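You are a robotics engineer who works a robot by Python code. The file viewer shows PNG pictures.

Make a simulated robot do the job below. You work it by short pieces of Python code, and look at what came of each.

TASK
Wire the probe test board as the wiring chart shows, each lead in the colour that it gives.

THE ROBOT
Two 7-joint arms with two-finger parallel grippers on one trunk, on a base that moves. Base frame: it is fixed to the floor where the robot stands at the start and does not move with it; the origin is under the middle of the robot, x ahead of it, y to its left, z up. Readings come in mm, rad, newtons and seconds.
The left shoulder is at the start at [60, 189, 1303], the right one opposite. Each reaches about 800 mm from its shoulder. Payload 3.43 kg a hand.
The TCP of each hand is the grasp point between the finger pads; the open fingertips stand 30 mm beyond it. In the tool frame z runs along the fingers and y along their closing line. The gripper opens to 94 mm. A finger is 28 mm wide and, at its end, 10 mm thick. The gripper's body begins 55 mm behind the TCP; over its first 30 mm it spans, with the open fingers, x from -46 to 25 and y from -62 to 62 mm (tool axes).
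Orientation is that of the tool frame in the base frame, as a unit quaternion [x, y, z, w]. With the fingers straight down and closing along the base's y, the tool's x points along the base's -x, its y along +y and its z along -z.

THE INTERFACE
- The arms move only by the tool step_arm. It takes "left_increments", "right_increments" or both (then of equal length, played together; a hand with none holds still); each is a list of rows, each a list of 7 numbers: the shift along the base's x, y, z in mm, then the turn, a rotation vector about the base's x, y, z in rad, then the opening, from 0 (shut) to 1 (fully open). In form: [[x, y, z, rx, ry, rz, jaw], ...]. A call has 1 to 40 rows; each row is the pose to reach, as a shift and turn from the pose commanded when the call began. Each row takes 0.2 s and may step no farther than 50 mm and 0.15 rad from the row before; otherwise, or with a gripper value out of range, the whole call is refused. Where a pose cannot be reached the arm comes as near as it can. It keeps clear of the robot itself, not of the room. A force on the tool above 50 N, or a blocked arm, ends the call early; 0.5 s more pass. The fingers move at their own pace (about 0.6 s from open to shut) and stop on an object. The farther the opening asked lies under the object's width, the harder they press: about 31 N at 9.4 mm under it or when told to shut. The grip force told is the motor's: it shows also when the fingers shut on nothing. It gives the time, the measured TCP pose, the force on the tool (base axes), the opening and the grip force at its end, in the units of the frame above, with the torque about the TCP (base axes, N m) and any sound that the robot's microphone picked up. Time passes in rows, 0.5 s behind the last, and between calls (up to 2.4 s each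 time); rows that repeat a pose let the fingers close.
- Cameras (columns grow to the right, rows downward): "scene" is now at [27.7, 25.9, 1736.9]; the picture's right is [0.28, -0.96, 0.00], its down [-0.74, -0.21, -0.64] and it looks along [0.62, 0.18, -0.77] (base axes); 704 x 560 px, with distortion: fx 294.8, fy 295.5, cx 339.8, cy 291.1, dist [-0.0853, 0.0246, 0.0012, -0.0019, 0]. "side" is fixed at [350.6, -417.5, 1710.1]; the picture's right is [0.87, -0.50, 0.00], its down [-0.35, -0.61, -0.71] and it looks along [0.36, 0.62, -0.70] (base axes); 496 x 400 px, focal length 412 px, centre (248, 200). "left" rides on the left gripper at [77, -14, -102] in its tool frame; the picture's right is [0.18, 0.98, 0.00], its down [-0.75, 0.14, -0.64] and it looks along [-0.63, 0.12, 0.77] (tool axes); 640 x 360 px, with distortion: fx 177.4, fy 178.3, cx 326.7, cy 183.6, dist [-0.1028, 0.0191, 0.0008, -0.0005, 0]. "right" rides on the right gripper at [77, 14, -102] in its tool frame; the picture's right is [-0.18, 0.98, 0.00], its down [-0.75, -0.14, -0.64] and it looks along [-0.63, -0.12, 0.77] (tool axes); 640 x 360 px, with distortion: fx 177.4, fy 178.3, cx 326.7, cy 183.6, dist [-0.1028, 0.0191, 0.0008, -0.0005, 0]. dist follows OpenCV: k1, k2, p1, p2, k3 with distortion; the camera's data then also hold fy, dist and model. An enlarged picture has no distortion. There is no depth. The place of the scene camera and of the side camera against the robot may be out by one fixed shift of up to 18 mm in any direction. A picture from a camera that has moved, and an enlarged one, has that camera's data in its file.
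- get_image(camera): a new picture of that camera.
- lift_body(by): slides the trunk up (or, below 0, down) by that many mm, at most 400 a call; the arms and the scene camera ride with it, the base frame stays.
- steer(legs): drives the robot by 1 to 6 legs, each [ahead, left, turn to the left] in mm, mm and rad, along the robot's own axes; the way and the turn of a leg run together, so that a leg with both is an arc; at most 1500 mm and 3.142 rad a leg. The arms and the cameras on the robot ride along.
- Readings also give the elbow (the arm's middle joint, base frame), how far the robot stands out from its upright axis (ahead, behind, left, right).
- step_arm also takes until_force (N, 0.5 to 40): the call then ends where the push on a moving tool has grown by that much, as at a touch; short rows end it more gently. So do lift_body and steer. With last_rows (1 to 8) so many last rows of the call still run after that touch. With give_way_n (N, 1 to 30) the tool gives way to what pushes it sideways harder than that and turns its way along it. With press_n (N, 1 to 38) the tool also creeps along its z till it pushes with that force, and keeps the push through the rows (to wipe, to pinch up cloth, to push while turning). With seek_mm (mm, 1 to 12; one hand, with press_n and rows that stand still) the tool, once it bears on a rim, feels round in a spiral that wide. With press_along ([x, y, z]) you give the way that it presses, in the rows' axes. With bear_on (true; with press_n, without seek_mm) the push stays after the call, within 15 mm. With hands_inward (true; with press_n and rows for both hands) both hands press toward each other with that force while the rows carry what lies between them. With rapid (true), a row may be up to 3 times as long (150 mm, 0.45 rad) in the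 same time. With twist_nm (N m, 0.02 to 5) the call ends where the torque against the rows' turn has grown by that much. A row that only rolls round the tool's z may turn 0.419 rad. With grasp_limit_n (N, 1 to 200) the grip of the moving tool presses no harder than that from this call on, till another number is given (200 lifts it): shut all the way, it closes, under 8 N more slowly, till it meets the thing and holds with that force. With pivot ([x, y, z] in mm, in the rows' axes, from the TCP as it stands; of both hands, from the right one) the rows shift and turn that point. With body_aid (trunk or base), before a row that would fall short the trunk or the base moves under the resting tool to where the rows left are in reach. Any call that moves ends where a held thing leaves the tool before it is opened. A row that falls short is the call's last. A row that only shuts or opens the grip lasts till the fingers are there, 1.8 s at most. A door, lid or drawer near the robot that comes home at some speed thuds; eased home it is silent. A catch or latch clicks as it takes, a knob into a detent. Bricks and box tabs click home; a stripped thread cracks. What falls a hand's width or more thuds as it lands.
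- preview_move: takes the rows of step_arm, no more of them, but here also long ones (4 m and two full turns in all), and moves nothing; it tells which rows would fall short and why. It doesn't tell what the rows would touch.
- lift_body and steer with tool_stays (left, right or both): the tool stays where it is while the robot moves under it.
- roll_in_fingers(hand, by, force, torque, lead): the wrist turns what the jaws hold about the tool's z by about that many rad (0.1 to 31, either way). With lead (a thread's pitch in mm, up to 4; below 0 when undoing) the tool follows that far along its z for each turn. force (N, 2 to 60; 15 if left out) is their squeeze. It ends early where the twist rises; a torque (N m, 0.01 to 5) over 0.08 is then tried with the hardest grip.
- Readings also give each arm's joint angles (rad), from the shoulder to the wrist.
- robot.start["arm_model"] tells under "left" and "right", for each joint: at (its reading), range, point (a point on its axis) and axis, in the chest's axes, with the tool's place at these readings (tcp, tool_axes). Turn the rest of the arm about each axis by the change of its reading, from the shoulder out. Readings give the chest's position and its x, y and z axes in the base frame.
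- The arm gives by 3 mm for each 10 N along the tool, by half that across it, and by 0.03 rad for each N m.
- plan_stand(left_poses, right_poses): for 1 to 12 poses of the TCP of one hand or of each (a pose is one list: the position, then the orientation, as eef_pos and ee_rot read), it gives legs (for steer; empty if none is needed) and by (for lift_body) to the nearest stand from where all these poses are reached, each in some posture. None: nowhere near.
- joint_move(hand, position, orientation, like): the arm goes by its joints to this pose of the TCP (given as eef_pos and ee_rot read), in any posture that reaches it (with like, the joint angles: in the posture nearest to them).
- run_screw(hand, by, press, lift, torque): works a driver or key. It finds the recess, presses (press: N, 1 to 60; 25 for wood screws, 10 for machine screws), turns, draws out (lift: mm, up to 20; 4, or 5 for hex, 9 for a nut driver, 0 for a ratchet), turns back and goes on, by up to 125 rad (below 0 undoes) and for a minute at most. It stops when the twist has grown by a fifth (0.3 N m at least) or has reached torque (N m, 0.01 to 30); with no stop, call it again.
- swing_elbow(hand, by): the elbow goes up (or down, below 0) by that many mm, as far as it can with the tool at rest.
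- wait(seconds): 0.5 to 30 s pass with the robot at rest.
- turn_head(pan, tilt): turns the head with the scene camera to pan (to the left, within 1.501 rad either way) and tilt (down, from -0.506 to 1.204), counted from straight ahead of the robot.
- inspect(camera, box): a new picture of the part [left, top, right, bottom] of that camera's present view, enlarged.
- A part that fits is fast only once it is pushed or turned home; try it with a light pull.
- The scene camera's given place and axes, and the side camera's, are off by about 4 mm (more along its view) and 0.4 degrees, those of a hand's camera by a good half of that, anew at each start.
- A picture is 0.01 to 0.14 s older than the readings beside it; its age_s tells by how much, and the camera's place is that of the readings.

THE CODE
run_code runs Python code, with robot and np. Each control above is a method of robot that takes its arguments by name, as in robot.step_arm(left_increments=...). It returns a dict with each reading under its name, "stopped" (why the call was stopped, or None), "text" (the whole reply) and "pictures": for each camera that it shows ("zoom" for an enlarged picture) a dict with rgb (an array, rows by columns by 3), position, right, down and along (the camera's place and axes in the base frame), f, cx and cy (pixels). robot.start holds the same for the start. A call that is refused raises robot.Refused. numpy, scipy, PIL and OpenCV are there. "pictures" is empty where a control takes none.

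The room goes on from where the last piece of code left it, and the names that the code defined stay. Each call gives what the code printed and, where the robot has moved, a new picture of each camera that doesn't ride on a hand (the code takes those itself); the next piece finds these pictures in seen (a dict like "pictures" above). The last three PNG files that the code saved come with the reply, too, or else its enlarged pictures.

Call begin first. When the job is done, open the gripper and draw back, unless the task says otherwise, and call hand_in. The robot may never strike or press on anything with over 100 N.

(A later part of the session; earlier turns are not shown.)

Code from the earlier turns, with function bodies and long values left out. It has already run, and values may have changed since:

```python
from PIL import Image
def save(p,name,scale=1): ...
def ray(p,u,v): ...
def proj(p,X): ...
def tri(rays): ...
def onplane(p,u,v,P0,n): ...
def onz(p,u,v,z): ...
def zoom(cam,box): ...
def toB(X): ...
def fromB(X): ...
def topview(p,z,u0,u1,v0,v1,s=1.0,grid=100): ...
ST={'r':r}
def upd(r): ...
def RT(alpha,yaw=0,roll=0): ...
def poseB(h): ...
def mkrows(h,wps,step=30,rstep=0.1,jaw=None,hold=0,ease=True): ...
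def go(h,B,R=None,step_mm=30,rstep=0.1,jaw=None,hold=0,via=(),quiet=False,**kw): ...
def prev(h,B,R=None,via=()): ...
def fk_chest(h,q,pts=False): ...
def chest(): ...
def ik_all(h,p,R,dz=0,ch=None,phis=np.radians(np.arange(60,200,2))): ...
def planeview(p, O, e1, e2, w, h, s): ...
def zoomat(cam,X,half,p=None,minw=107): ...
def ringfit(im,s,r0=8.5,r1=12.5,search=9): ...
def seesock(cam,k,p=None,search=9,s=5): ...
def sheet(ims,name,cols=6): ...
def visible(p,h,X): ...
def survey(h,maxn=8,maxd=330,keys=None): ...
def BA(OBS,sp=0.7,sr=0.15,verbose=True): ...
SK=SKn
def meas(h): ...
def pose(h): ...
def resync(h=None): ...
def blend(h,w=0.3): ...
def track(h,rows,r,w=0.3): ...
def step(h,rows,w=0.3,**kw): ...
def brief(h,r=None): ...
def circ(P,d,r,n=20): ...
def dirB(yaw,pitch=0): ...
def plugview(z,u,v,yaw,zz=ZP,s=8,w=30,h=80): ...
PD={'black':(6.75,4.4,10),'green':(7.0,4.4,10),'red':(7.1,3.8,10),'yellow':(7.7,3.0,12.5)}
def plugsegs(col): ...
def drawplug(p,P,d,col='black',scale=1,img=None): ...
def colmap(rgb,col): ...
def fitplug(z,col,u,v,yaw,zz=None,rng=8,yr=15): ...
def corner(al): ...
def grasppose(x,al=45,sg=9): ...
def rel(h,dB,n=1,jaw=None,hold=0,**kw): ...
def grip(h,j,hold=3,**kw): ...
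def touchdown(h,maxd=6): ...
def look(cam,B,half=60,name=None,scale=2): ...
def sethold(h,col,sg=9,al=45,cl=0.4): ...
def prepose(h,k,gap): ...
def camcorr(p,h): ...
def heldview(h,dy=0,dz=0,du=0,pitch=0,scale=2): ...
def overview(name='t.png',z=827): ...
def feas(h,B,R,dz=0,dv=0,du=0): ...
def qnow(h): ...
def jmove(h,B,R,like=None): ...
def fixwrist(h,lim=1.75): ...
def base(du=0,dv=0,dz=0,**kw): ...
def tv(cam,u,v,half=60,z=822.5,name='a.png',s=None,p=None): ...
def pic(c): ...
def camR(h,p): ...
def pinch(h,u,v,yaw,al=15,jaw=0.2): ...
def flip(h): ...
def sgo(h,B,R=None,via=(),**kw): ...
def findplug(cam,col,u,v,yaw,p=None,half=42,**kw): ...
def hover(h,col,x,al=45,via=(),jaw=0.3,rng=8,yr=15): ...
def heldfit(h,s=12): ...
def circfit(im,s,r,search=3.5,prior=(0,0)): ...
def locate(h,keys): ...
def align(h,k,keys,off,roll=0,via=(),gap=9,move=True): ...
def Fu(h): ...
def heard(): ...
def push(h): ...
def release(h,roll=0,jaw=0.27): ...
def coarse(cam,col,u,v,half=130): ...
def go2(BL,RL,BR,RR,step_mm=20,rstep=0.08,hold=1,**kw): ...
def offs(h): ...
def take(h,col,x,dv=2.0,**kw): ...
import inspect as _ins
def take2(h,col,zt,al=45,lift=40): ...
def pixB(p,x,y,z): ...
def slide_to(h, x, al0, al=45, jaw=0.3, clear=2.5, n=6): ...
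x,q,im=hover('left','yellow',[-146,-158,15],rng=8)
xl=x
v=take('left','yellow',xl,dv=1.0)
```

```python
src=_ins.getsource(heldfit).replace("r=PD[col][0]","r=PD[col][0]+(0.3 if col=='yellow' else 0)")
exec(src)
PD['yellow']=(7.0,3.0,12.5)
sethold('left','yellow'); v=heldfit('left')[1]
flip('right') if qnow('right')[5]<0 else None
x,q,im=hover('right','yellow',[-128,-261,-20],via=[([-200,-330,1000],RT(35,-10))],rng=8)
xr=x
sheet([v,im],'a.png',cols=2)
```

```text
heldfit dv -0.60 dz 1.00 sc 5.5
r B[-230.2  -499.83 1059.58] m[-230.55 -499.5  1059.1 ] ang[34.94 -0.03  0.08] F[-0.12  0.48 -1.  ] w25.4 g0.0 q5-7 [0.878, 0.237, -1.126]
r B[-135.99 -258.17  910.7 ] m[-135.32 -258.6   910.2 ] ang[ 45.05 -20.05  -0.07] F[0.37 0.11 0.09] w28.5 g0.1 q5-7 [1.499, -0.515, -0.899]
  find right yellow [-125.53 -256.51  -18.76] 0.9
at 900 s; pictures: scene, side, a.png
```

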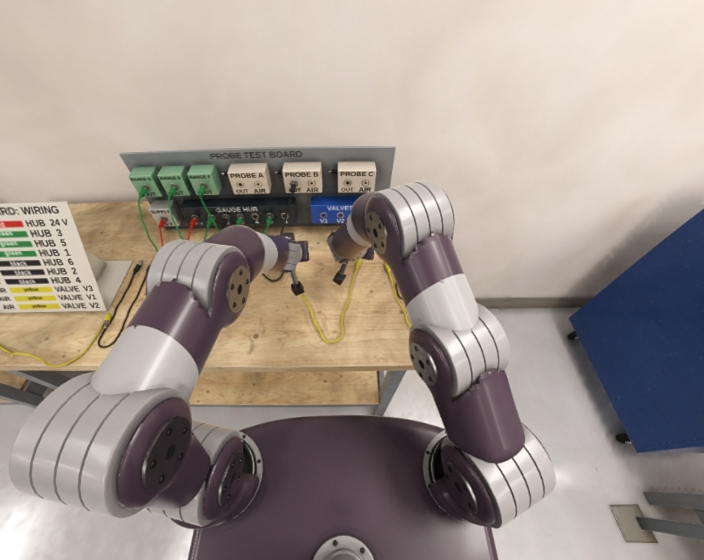

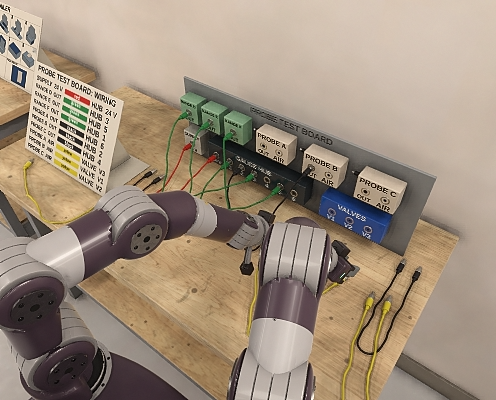

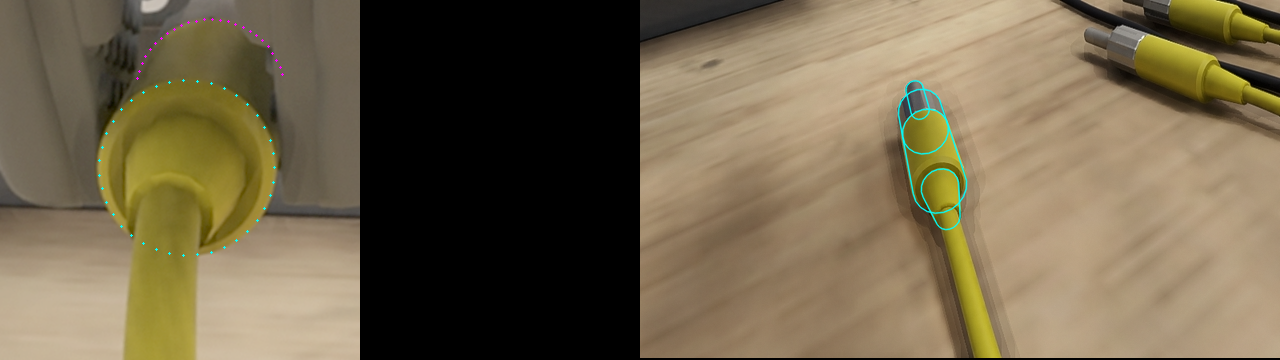

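```python
v=take('right','yellow',xr,dv=2.0)
go2([-170,0,1030],RT(45,0),[-130,-256,950],RT(45,0))
print(chest()[0])
ims=align('right','V3',['V1','V2'],offs('right'))
sheet(list(ims)+[v],'a.png',cols=4)
look('right',SK['V3']+[-20,0,0],60,name='b.png')
look('side',SK['V3']+[-10,0,0],40,name='c.png')
```

```text
touch True 0.8
r B[-138.8  -249.64  891.39] m[-138.98 -249.4   890.2 ] ang[ 44.89 -18.78   0.06] F[-0.62 -0.72 -0.3 ] w13.2 g30.7 q5-7 [1.417, -0.506, -0.812]
  heldfit dv -1.85 dz 0.75 sc 5.0
l B[-169.62    0.02 1030.36] m[-168.72    0.06 1031.2 ] ang[45.01  0.03 -0.05] F[-0.21 -0.24 -0.5 ] w13.1 g31.1 q5-7 [-1.62, -0.019, 1.604]
r B[-130.15 -255.89  950.  ] m[-130.51 -255.62  950.  ] ang[45.04 -0.09 -0.08] F[ 0.58  0.62 -0.1 ] w13.2 g30.7 q5-7 [1.002, -0.267, -0.763]
[ 255.9 -198.8 1090.7]
r B[ -53.16 -254.51  928.42] m[ -52.61 -254.71  928.9 ] ang[44.99  0.02  0.  ] F[ 0.03  0.29 -0.64] w13.2 g31.7 q5-7 [1.742, -0.185, -1.559]
  locate [ -52.2  -256.38  929.06] est [ -53.16 -254.51  928.42] {'V1': 0.03, 'V2': 0.04}
  err [-1.2   1.79 -0.85] ang [-0.05  0.   -0.16]
  locate [ -52.32 -254.71  928.07] est [ -53.09 -252.83  927.52] {'V1': 0.06, 'V2': 0.06}
  err [-1.07  0.05  0.16] ang [-0.13 -0.01 -0.2 ]
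at 913 s; pictures: scene, side, a.png, b.png, c.png
```

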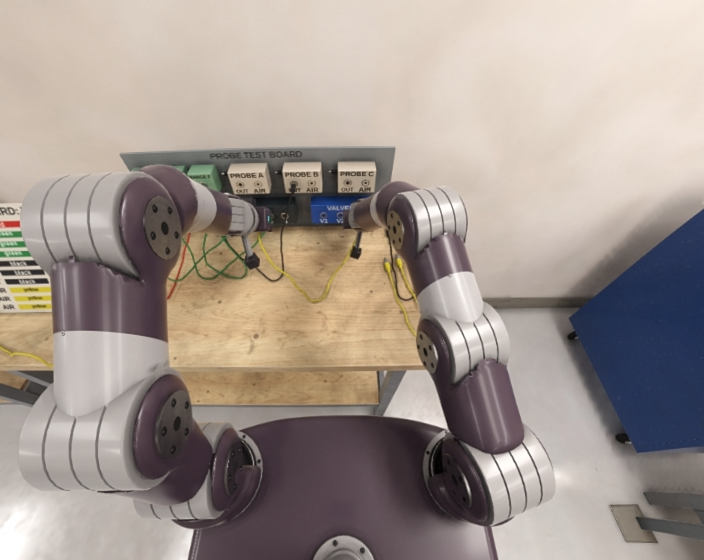

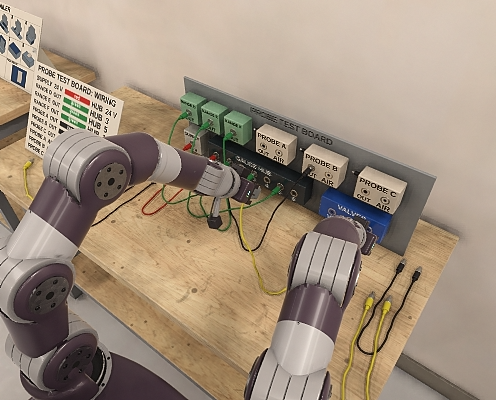

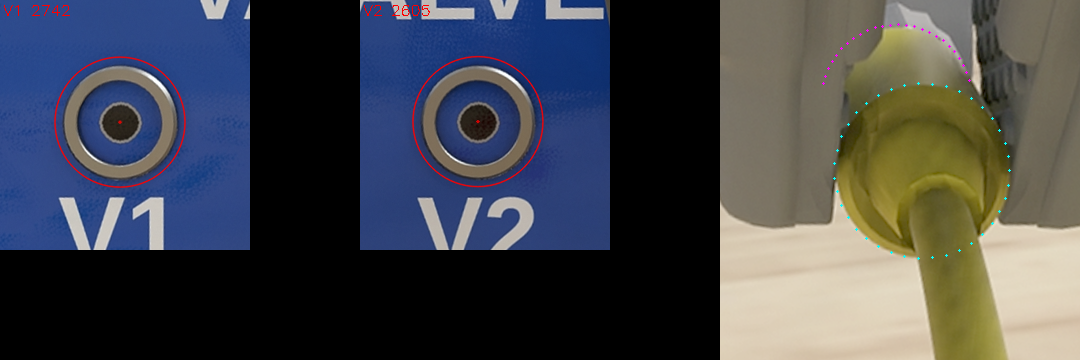

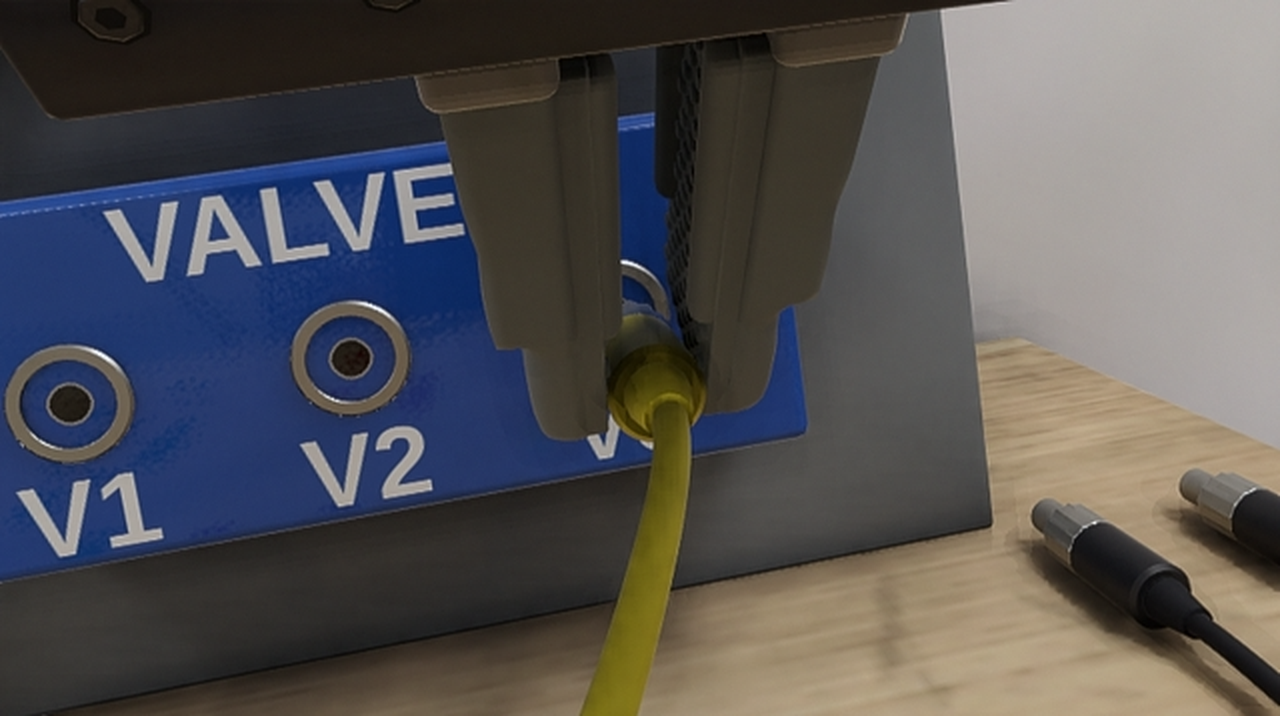

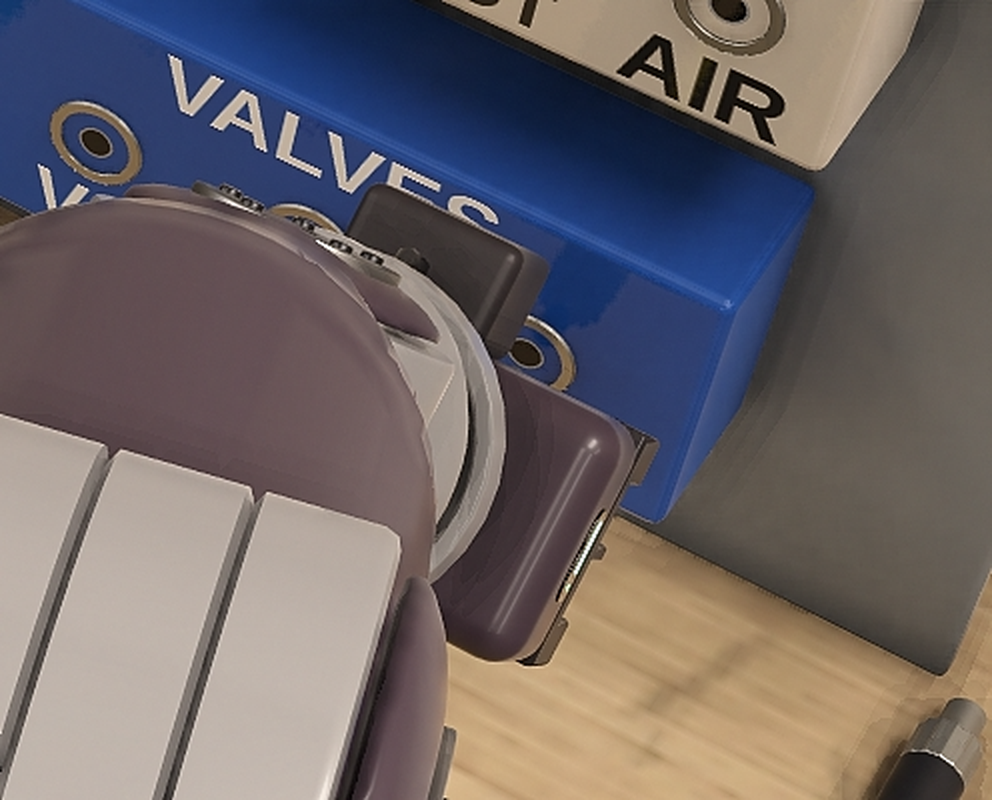

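```python
ok=push('right'); print(ok)
look('right',SK['V3']+[-20,0,0],60,name='b.png')
```

```text
in 1.5 [-2.94  0.6   1.28] []
  in 3.5 [-3.04  1.    1.79] []
  in 6.0 [-3.1   1.43  1.41] []
  in 8.5 [-5.52  1.24  1.75] []
  in 11.0 [-8.24  0.81  2.68] []
  in 13.5 [-11.     0.75   2.81] []
  in 16.0 [-8.91  1.08  2.95] ['heard: snap']
  ! right off by [-5.96  0.64  0.48] [0.11 0.47 0.29]
  in 18.5 [-13.     0.91   2.97] []
  ! right off by [ 5.43 -0.02 -0.3 ] [-0.03 -0.58 -0.23]
  relaxed [-1.93  0.94  2.32]
  pull [3.81 1.4  0.02] []
  locate [ -31.92 -254.13  928.42] est [ -32.88 -252.3   927.6 ] {'V1': 0.08, 'V2': 0.04}
  seated offset [ 0.68 -2.39  0.51] heldfit [ 0.   -1.85  0.75] snap True
True
at 929 s; pictures: scene, side, b.png
```

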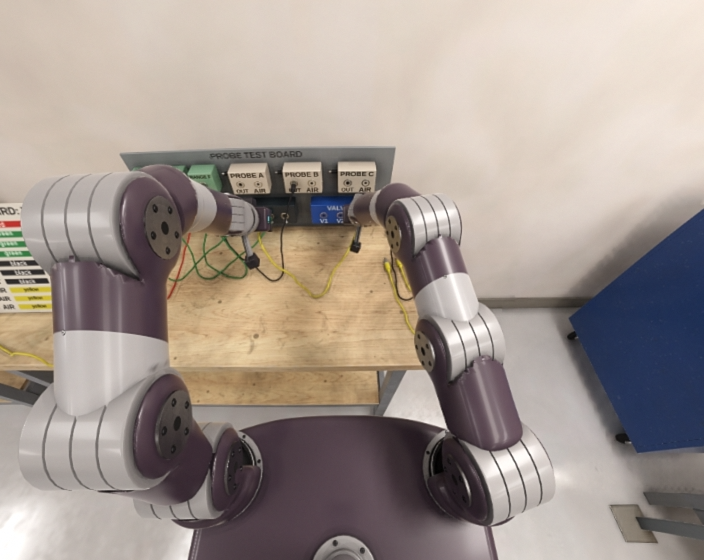

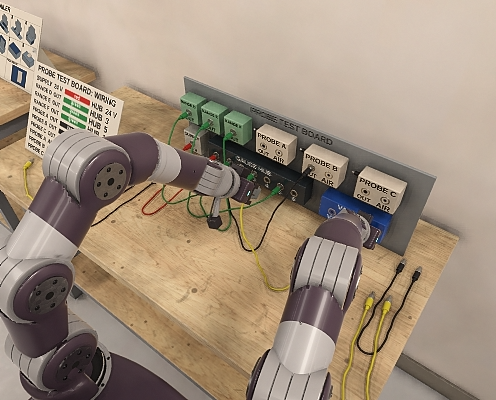

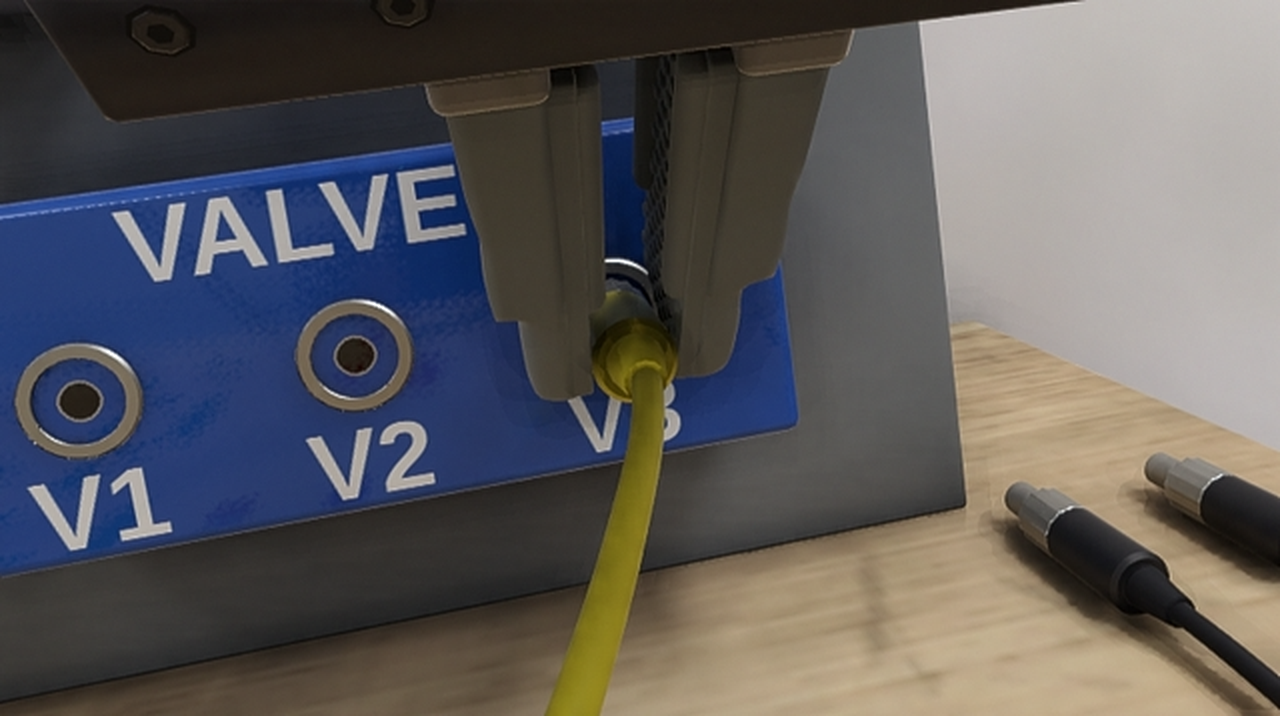

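```python
release('right')
sgo('right',[-200,-400,1050],RT(35,0))
v=heldfit('left')[1]
ims=align('left','Aa',['Ao','F','Bo','Ba'],offs('left'))
sheet(list(ims)+[v],'a.png',cols=5)
look('left',SK['Aa']+[-20,0,0],60,name='b.png')
```

```text
r B[-106.89 -252.56  999.25] m[-107.29 -252.37  999.3 ] ang[45.03  0.24  0.08] F[-0.63 -1.25 -0.8 ] w25.2 g0.0 q5-7 [1.719, -0.206, -1.513]
Traceback (most recent call last):
  File "code123", line 2, in <module>
    sgo('right',[-200,-400,1050],RT(35,0))
    ~~~^^^^^^^^^^^^^^^^^^^^^^^^^^^^^^^^^^^
  File "code56", line 12, in sgo
    if 'every row is in reach' not in t: raise Exception(t)
                                         ^^^^^^^^^^^^^^^^^^
Exception: right hand would fall short: row 2 (row 2: joint 5 at its end (1 is at the shoulder); short by 36.0 mm and 0.035 rad; another posture of the arm reaches the last pose; with body_aid the robot looks for a place from which the rows are in reach)
at 933 s; pictures: scene, side
```

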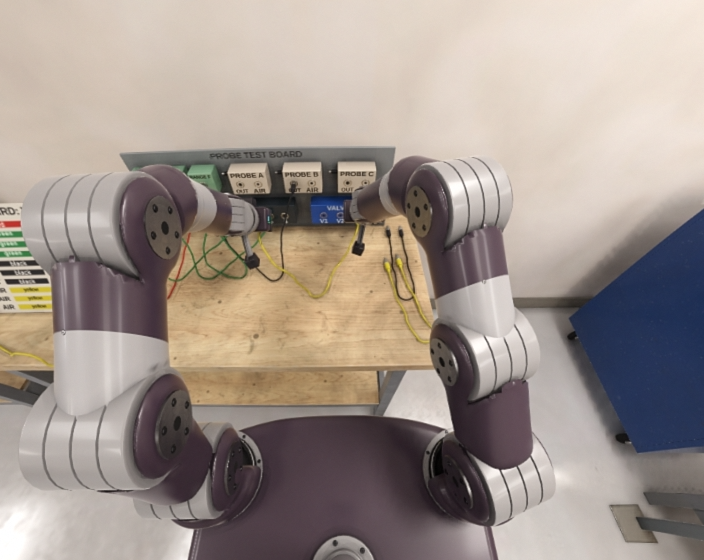

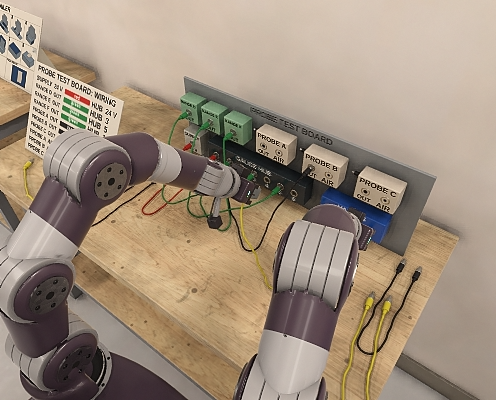

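```python
sgo('right',[-190,-256,1040],RT(45,0))
flip('right')
sgo('right',[-200,-400,1050],RT(35,0))
v=heldfit('left')[1]
ims=align('left','Aa',['Ao','F','Bo','Ba'],offs('left'))
sheet(list(ims)+[v],'a.png',cols=5)
look('left',SK['Aa']+[-20,0,0],60,name='b.png')
```

```text
r B[-190.1  -256.01 1039.91] m[-190.34 -256.02 1039.7 ] ang[44.97  0.    0.05] F[-0.74  0.31  0.  ] w25.2 g0.0 q5-7 [1.494, -0.248, -1.232]
r B[-190.05 -256.19 1039.91] m[-189.94 -256.62 1039.9 ] ang[44.93 -0.02  0.06] F[ 0.22 -0.52  0.4 ] w25.2 g0.1 q5-7 [-1.593, 0.248, 1.852]
r B[-199.87 -400.25 1049.97] m[-199.56 -400.85 1049.9 ] ang[35.09 -0.02  0.07] F[-0.56 -0.31 -0.6 ] w25.2 g0.0 q5-7 [0.126, 0.178, -0.152]
  heldfit dv -0.75 dz 0.85 sc 5.6
l B[ -51.11   27.16 1043.63] m[ -51.34   26.7  1043.8 ] ang[45.03  0.05 -0.02] F[ 0.31  0.35 -0.02] w13.1 g31.1 q5-7 [-2.876, -0.208, 2.831]
  locate [ -51.55   24.78 1042.84] est [ -51.11   27.16 1043.63] {'Ao': 0.16, 'F': 0.45, 'Bo': 0.28, 'Ba': 0.36}
  err [0.47 2.61 0.59] ang [ 0.19  0.16 -0.06]
  locate [ -51.09   26.74 1043.63] est [ -50.91   29.42 1044.06] {'Ao': 0.2, 'F': 0.57, 'Bo': 0.35, 'Ba': 0.5}
  err [ 0.04  0.65 -0.15] ang [ 0.21  0.09 -0.08]
  locate [ -50.86   27.82 1043.36] est [ -50.74   29.94 1043.64] {'Ao': 0.05, 'F': 0.13, 'Bo': 0.12, 'Ba': 0.19}
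  err [-0.24 -0.44  0.03] ang [ 0.07  0.21 -0.02]
at 944 s; pictures: scene, side, a.png, b.png
```

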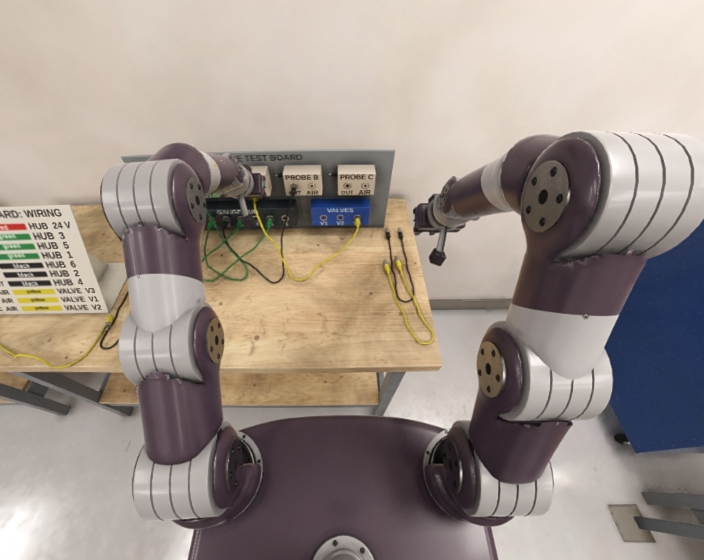

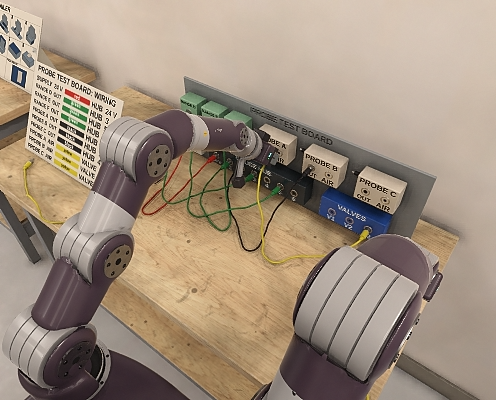

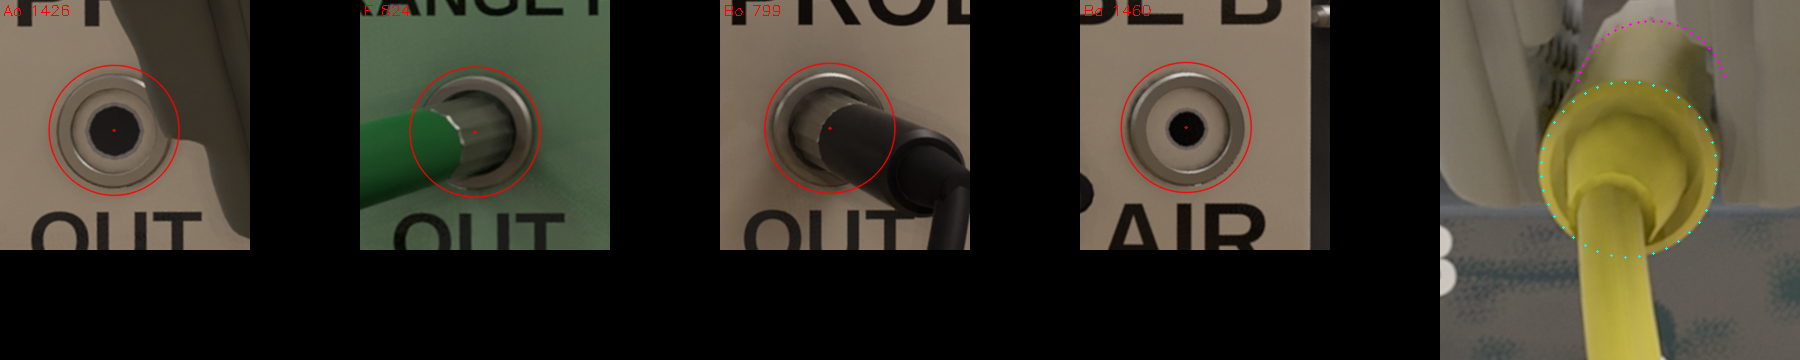

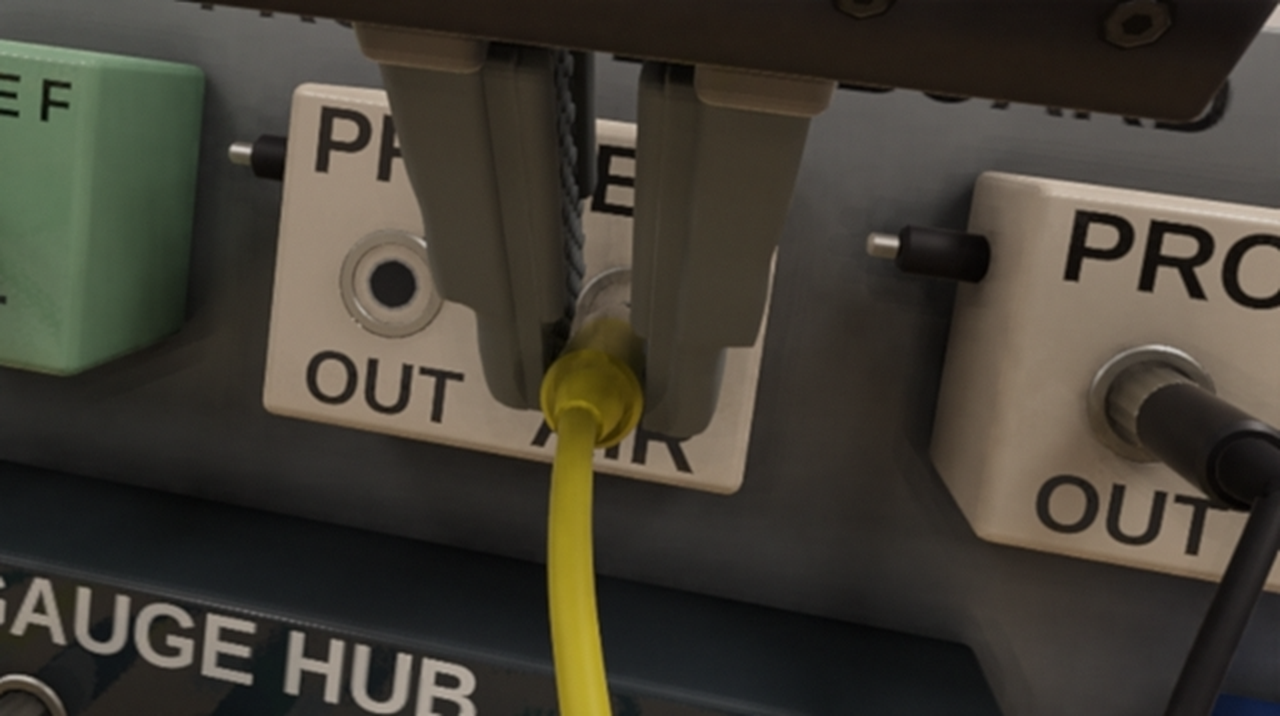

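```python
sgo('left',[-120,90,1050],RT(45,0),via=[([-110,30,1048],RT(45,0))],step_mm=15,hold=1)
base(dv=-65)
ims=align('left','Aa',['Ao','F','Bo','Ba'],offs('left'))
brief('left')
print(prev('left',toB(pose('left')[0])+[30,0,0],RT(45))[:200])
```

```text
l B[-119.77   89.95 1050.57] m[-119.22   89.84 1051.9 ] ang[45.03  0.05 -0.02] F[ 0.24 -0.21  0.1 ] w13.1 g30.3 q5-7 [-2.021, -0.187, 1.864]
steer None
base [-744.14 -263.05 1099.  ] 0.391
l B[-121.21   24.51 1052.  ] m[-121.21   24.51 1052.  ] ang[45.14 -0.05 -0.24] F[-0.22  0.21  0.  ] w13.1 g30.9 q5-7 [-2.023, -0.185, 1.864]
r B[-199.74 -465.19 1050.3 ] m[-199.74 -465.19 1050.3 ] ang[34.87 -0.08 -0.05] F[0.11 0.2  0.42] w25.2 g0.0 q5-7 [0.106, 0.187, -0.133]
l B[ -50.8    27.29 1043.33] m[ -50.29   27.13 1042.8 ] ang[44.93  0.04  0.08] F[ 0.72  0.32 -0.16] w13.1 g31.0 q5-7 [-2.618, -0.283, 2.487]
  locate [ -51.02   25.68 1042.28] est [ -50.8    27.29 1043.33] {'Ao': 0.16, 'F': 0.32, 'Bo': 0.27, 'Ba': 0.33}
  err [0.05 1.55 1.38] ang [-0.24 -0.12 -0.04]
  locate [ -50.89   26.83 1044.44] est [ -50.41   28.82 1044.62] {'Ao': 0.1, 'F': 0.18, 'Bo': 0.22, 'Ba': 0.28}
  err [-0.06  0.36 -0.73] ang [-0.29 -0.17 -0.07]
  locate [ -50.64   27.44 1043.33] est [ -50.29   29.31 1043.53] {'Ao': 0.15, 'F': 0.12, 'Bo': 0.16, 'Ba': 0.22}
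  err [-0.3  -0.1   0.39] ang [-0.26 -0.19  0.1 ]
l B[ -50.5    29.18 1044.21] m[ -50.97   29.14 1044.9 ] ang[44.87 -0.    0.24] F[-0.06 -0.28 -0.52] w13.1 g30.5 q5-7 [-2.62, -0.288, 2.487]
every row is in reach
at 954 s; pictures: scene, side, 1417_zoom.png, 1418_zoom.png, 1419_zoom.png
```

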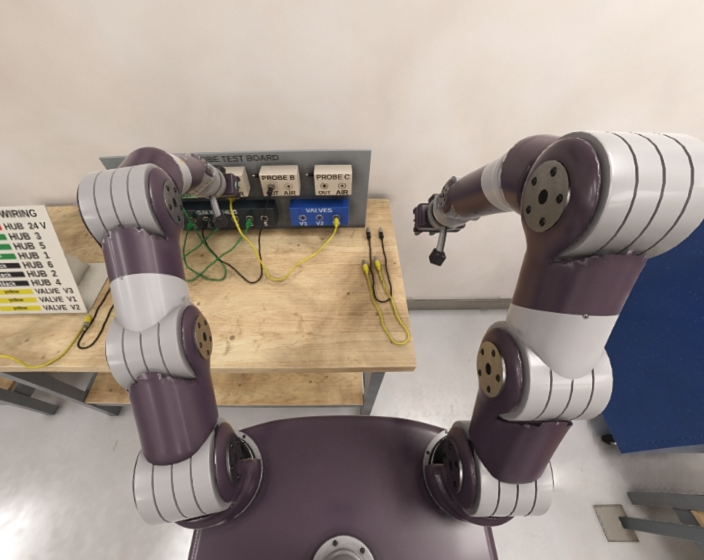

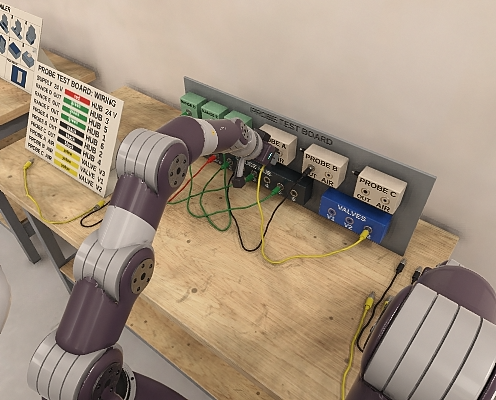

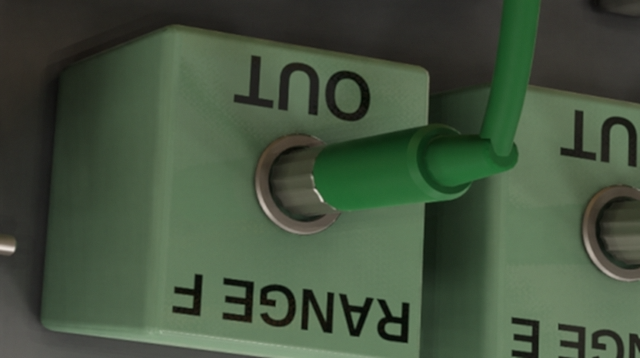

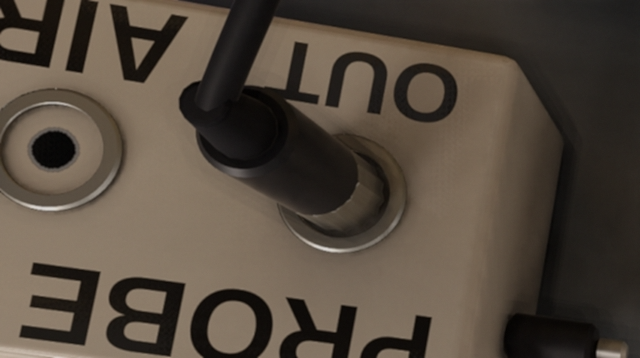

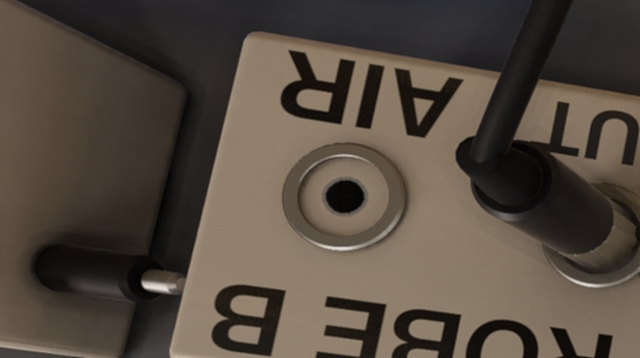

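```python
ok=push('left'); print(ok)
if ok:
    release('left')
    sgo('left',[-190,30,1100],RT(45,0)); flip('left')
    look('scene',[-60,-100,930],260,name='a.png')
    overview()
```

```text
in 1.5 [-0.39 -0.18 -0.31] []
  in 3.5 [-2.19  0.77 -1.55] []
  in 6.0 [-4.22 -0.61 -2.17] []
  in 8.5 [-4.29 -0.52 -2.51] []
  in 11.0 [-7.33 -0.5  -2.  ] []
  in 13.5 [-10.8   -0.88  -1.71] []
  in 16.0 [-9.22 -0.55 -0.45] ['heard: snap']
  in 18.5 [-14.23  -1.11  -2.56] []
  relaxed [1.06 1.11 0.44]
  pull [ 6.36  0.04 -1.33] []
  locate [ -28.67   27.77 1042.99] est [ -28.14   29.63 1043.8 ] {'Ao': 0.14, 'F': 0.37, 'Bo': 0.28, 'Ba': 0.45}
  seated offset [-2.25 -1.21  1.55] heldfit [ 0.   -0.75  0.85] snap True
True
l B[-102.94   29.72 1114.78] m[-103.34   30.52 1114.7 ] ang[45.01  0.02  0.12] F[-0.1  0.8 -0.5] w25.4 g0.0 q5-7 [-2.653, -0.353, 2.51]
l B[-189.65   30.34 1100.24] m[-188.84   31.15 1100.8 ] ang[44.95  0.03  0.04] F[ 0.09 -0.58 -0.7 ] w25.4 g0.1 q5-7 [-2.094, -0.234, 1.897]
l B[-189.39   30.22 1100.26] m[-188.8    29.94 1100.3 ] ang[44.84  0.06  0.01] F[0.19 0.46 0.3 ] w25.4 g0.1 q5-7 [1.026, 0.237, -1.218]
at 977 s; pictures: scene, side, a.png, t.png
```

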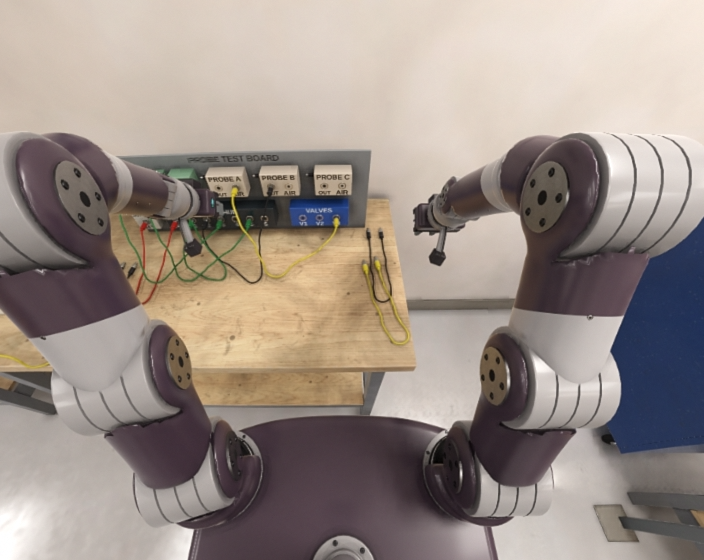

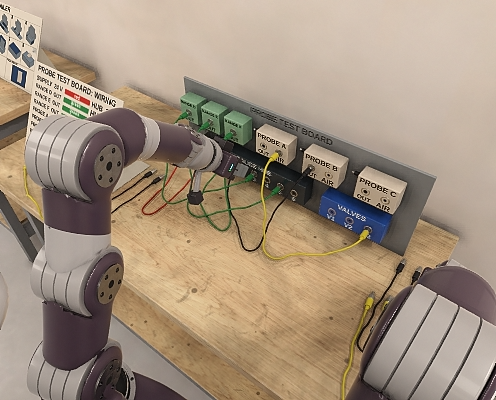

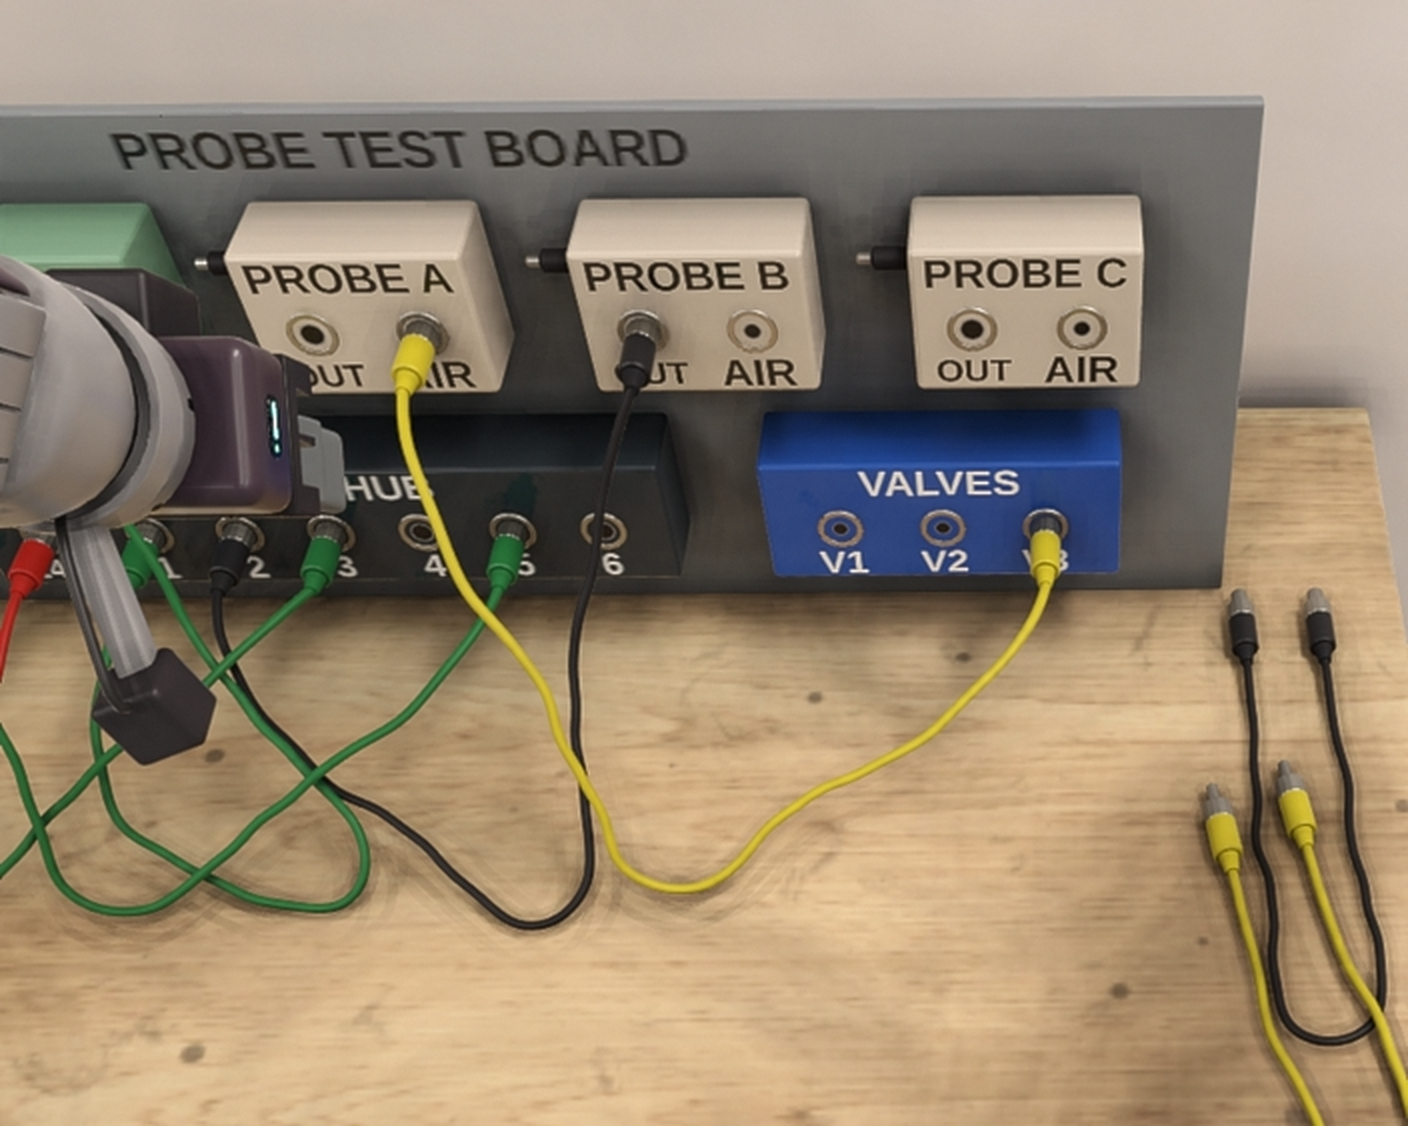

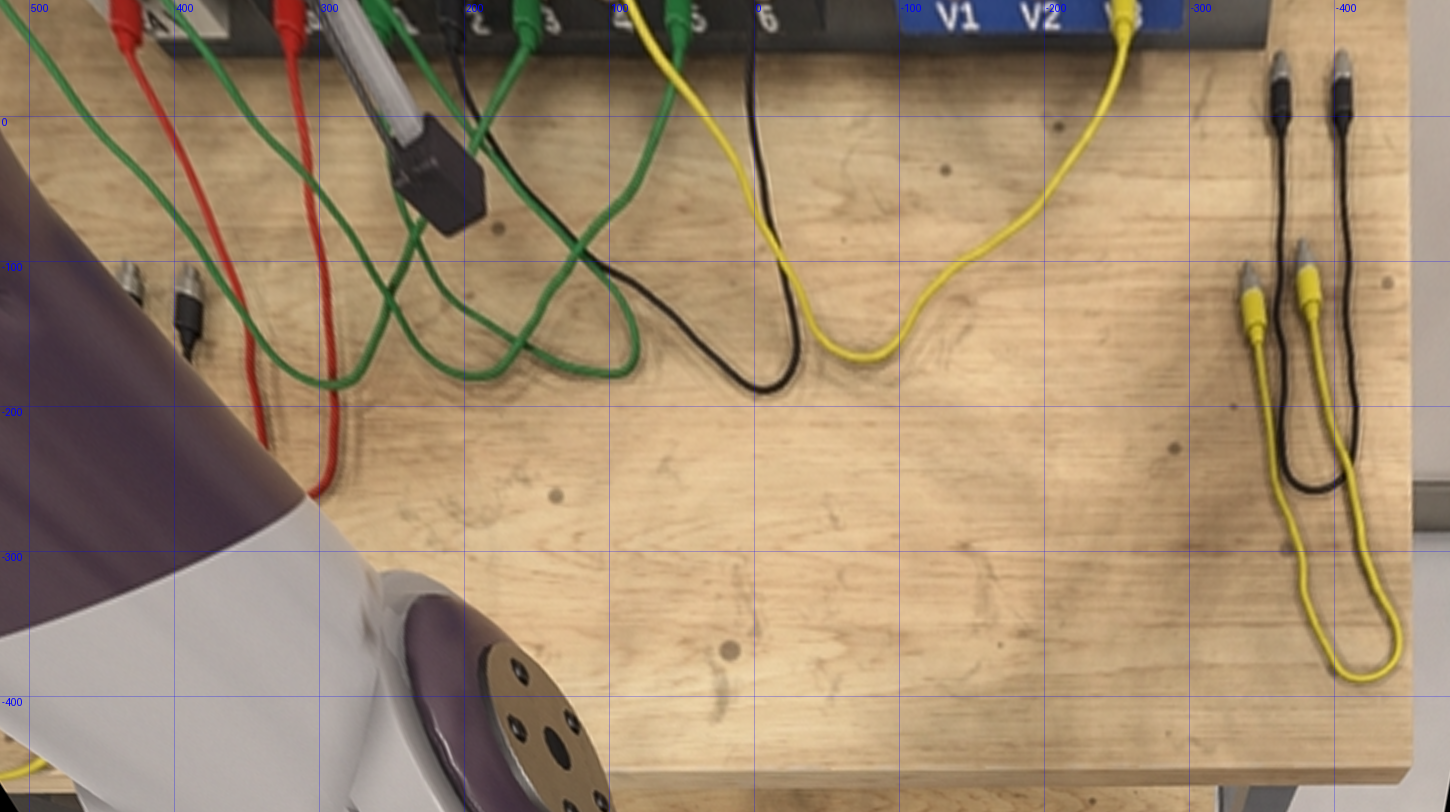

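```python
sgo('right',[-220,-580,1060],RT(35,0))
sgo('left',[-220,-100,1060],RT(25,0))
sgo('left',[-200,-330,980],RT(30,5))
x,q,im=hover('left','yellow',[-137,-344,6],rng=8,jaw=0.21)
xl=x
Image.fromarray(im).resize((1280,716)).save('a.png')
tv('left',-140,-360,50,name='b.png')
```

```text
r B[-219.67 -580.3  1059.85] m[-218.9 -581.  1059.5] ang[35.   -0.05  0.02] F[0.1 0.5 0.3] w25.2 g0.0 q5-7 [0.679, 0.326, -0.946]
l B[-220.25  -99.58 1059.79] m[-220.82  -98.61 1059.3 ] ang[25.18  0.05  0.01] F[ 0.32 -0.02 -0.2 ] w25.4 g0.1 q5-7 [-0.07, 0.45, 0.122]
l B[-200.43 -330.14  979.88] m[-201.42 -330.46  979.6 ] ang[29.99  5.01  0.01] F[-0.05  0.13  0.  ] w25.4 g0.0 q5-7 [-0.695, 0.522, 1.248]
l B[-145.63 -345.03  910.73] m[-145.32 -345.3   910.3 ] ang[44.97  5.94  0.02] F[ 1.14 -0.32 -0.45] w19.1 g0.0 q5-7 [-1.468, 0.492, 2.016]
  find left yellow [-135.97 -342.02    7.06] 0.93
at 985 s; pictures: scene, side, a.png, b.png
```

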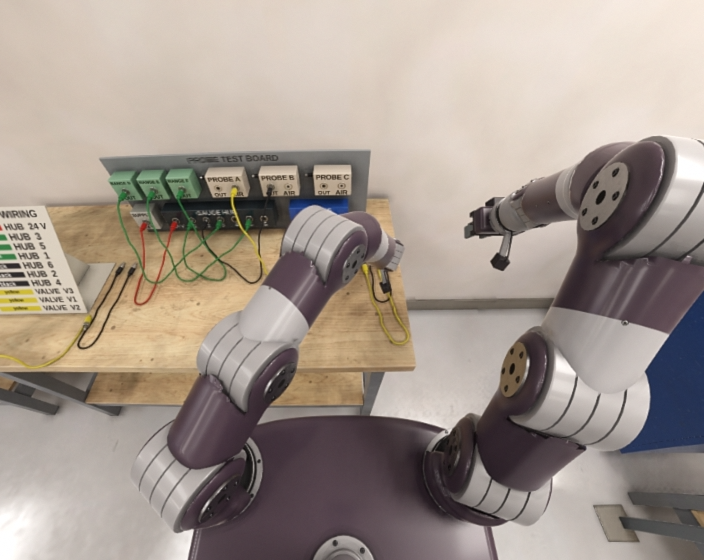

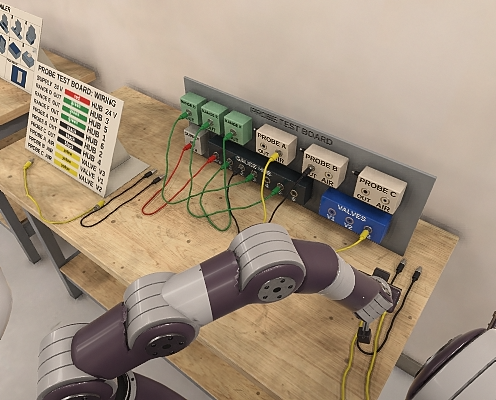

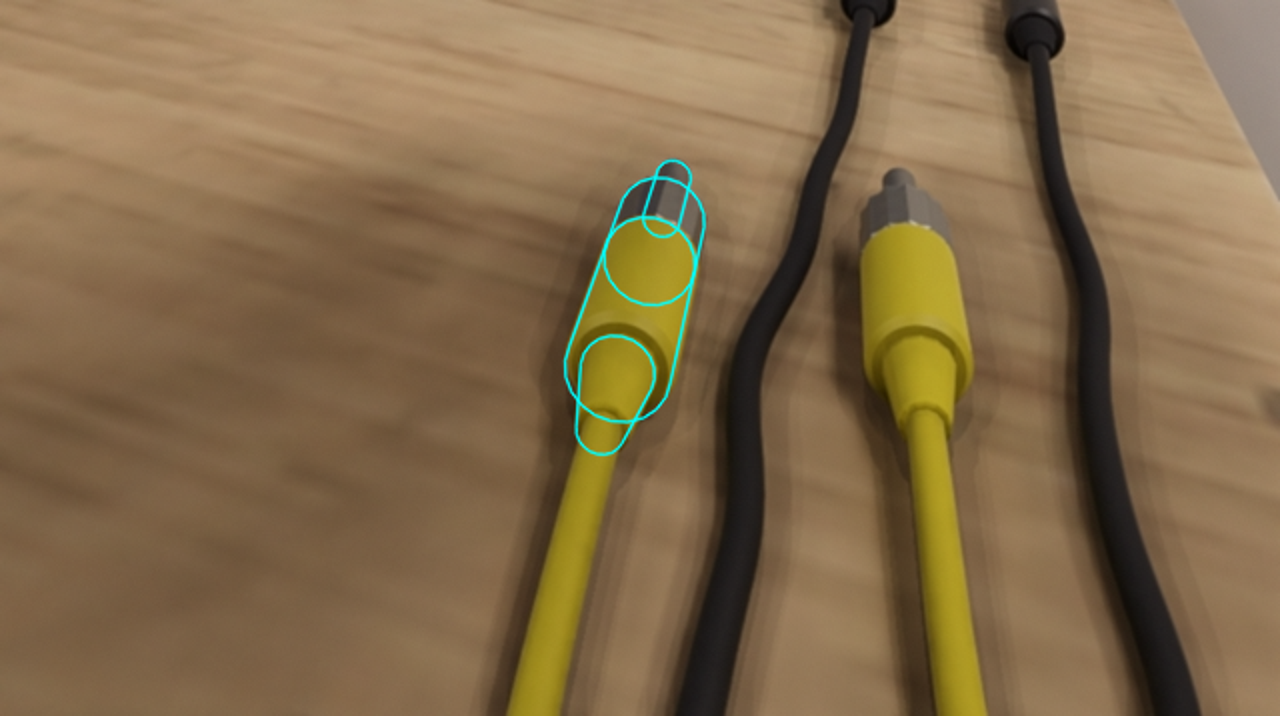

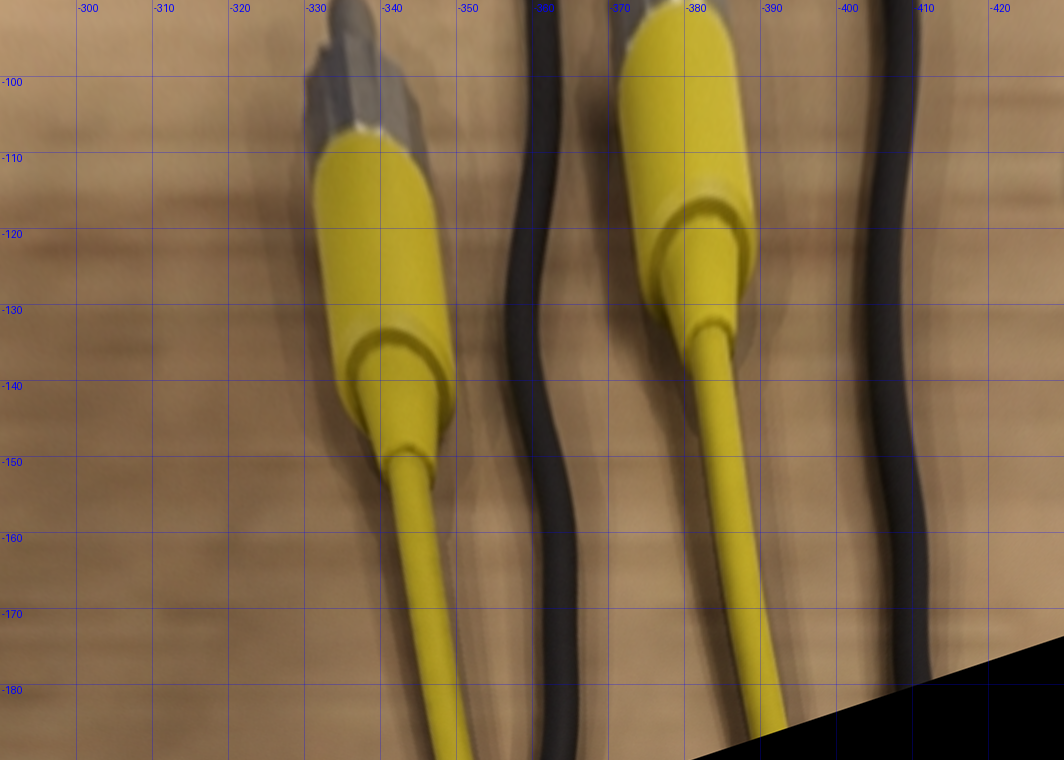

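```python
def take_nudge(h,col,x,dv,nud,jaw=0.23,al=45):
    x=np.array(x)+[0,dv,0]; B=grasppose(x,al); n=np.array([-np.sin(np.radians(x[2])),np.cos(np.radians(x[2])),0])
    sgo(h,B+[0,0,6.2],RT(al,x[2]),via=[(B+[0,0,25],RT(al,x[2]))],step_mm=14,jaw=jaw,hold=2,quiet=True,until_force=4)
    if ST['r']['stopped']: brief(h); raise Exception('touched something on the way down')
    rel(h,n*nud,4,hold=2); brief(h)
    look(h,toB(pose(h)[0])+[10,0,-25],40,name='b.png')
    return take2(h,col,B[2],al)
try:
    v=take_nudge('left','yellow',xl,2.2,8)
    Image.fromarray(v).save('a.png')
except Exception as e: print('EXC',e)
```

```text
l B[-150.47 -333.78  857.21] m[-150.21 -333.85  856.4 ] ang[44.91  6.99  0.16] F[ 0.05 -0.41  0.29] w21.3 g0.0 q5-7 [-1.648, 0.497, 2.227]
  touch True 0.5
l B[-149.82 -333.7   891.65] m[-150.12 -332.59  891.7 ] ang[44.75  6.93  0.02] F[ 0.45  0.57 -0.1 ] w13.0 g30.7 q5-7 [-1.562, 0.489, 2.131]
  heldfit dv -0.75 dz 1.45 sc 5.5
at 994 s; pictures: scene, side, b.png, a.png
```

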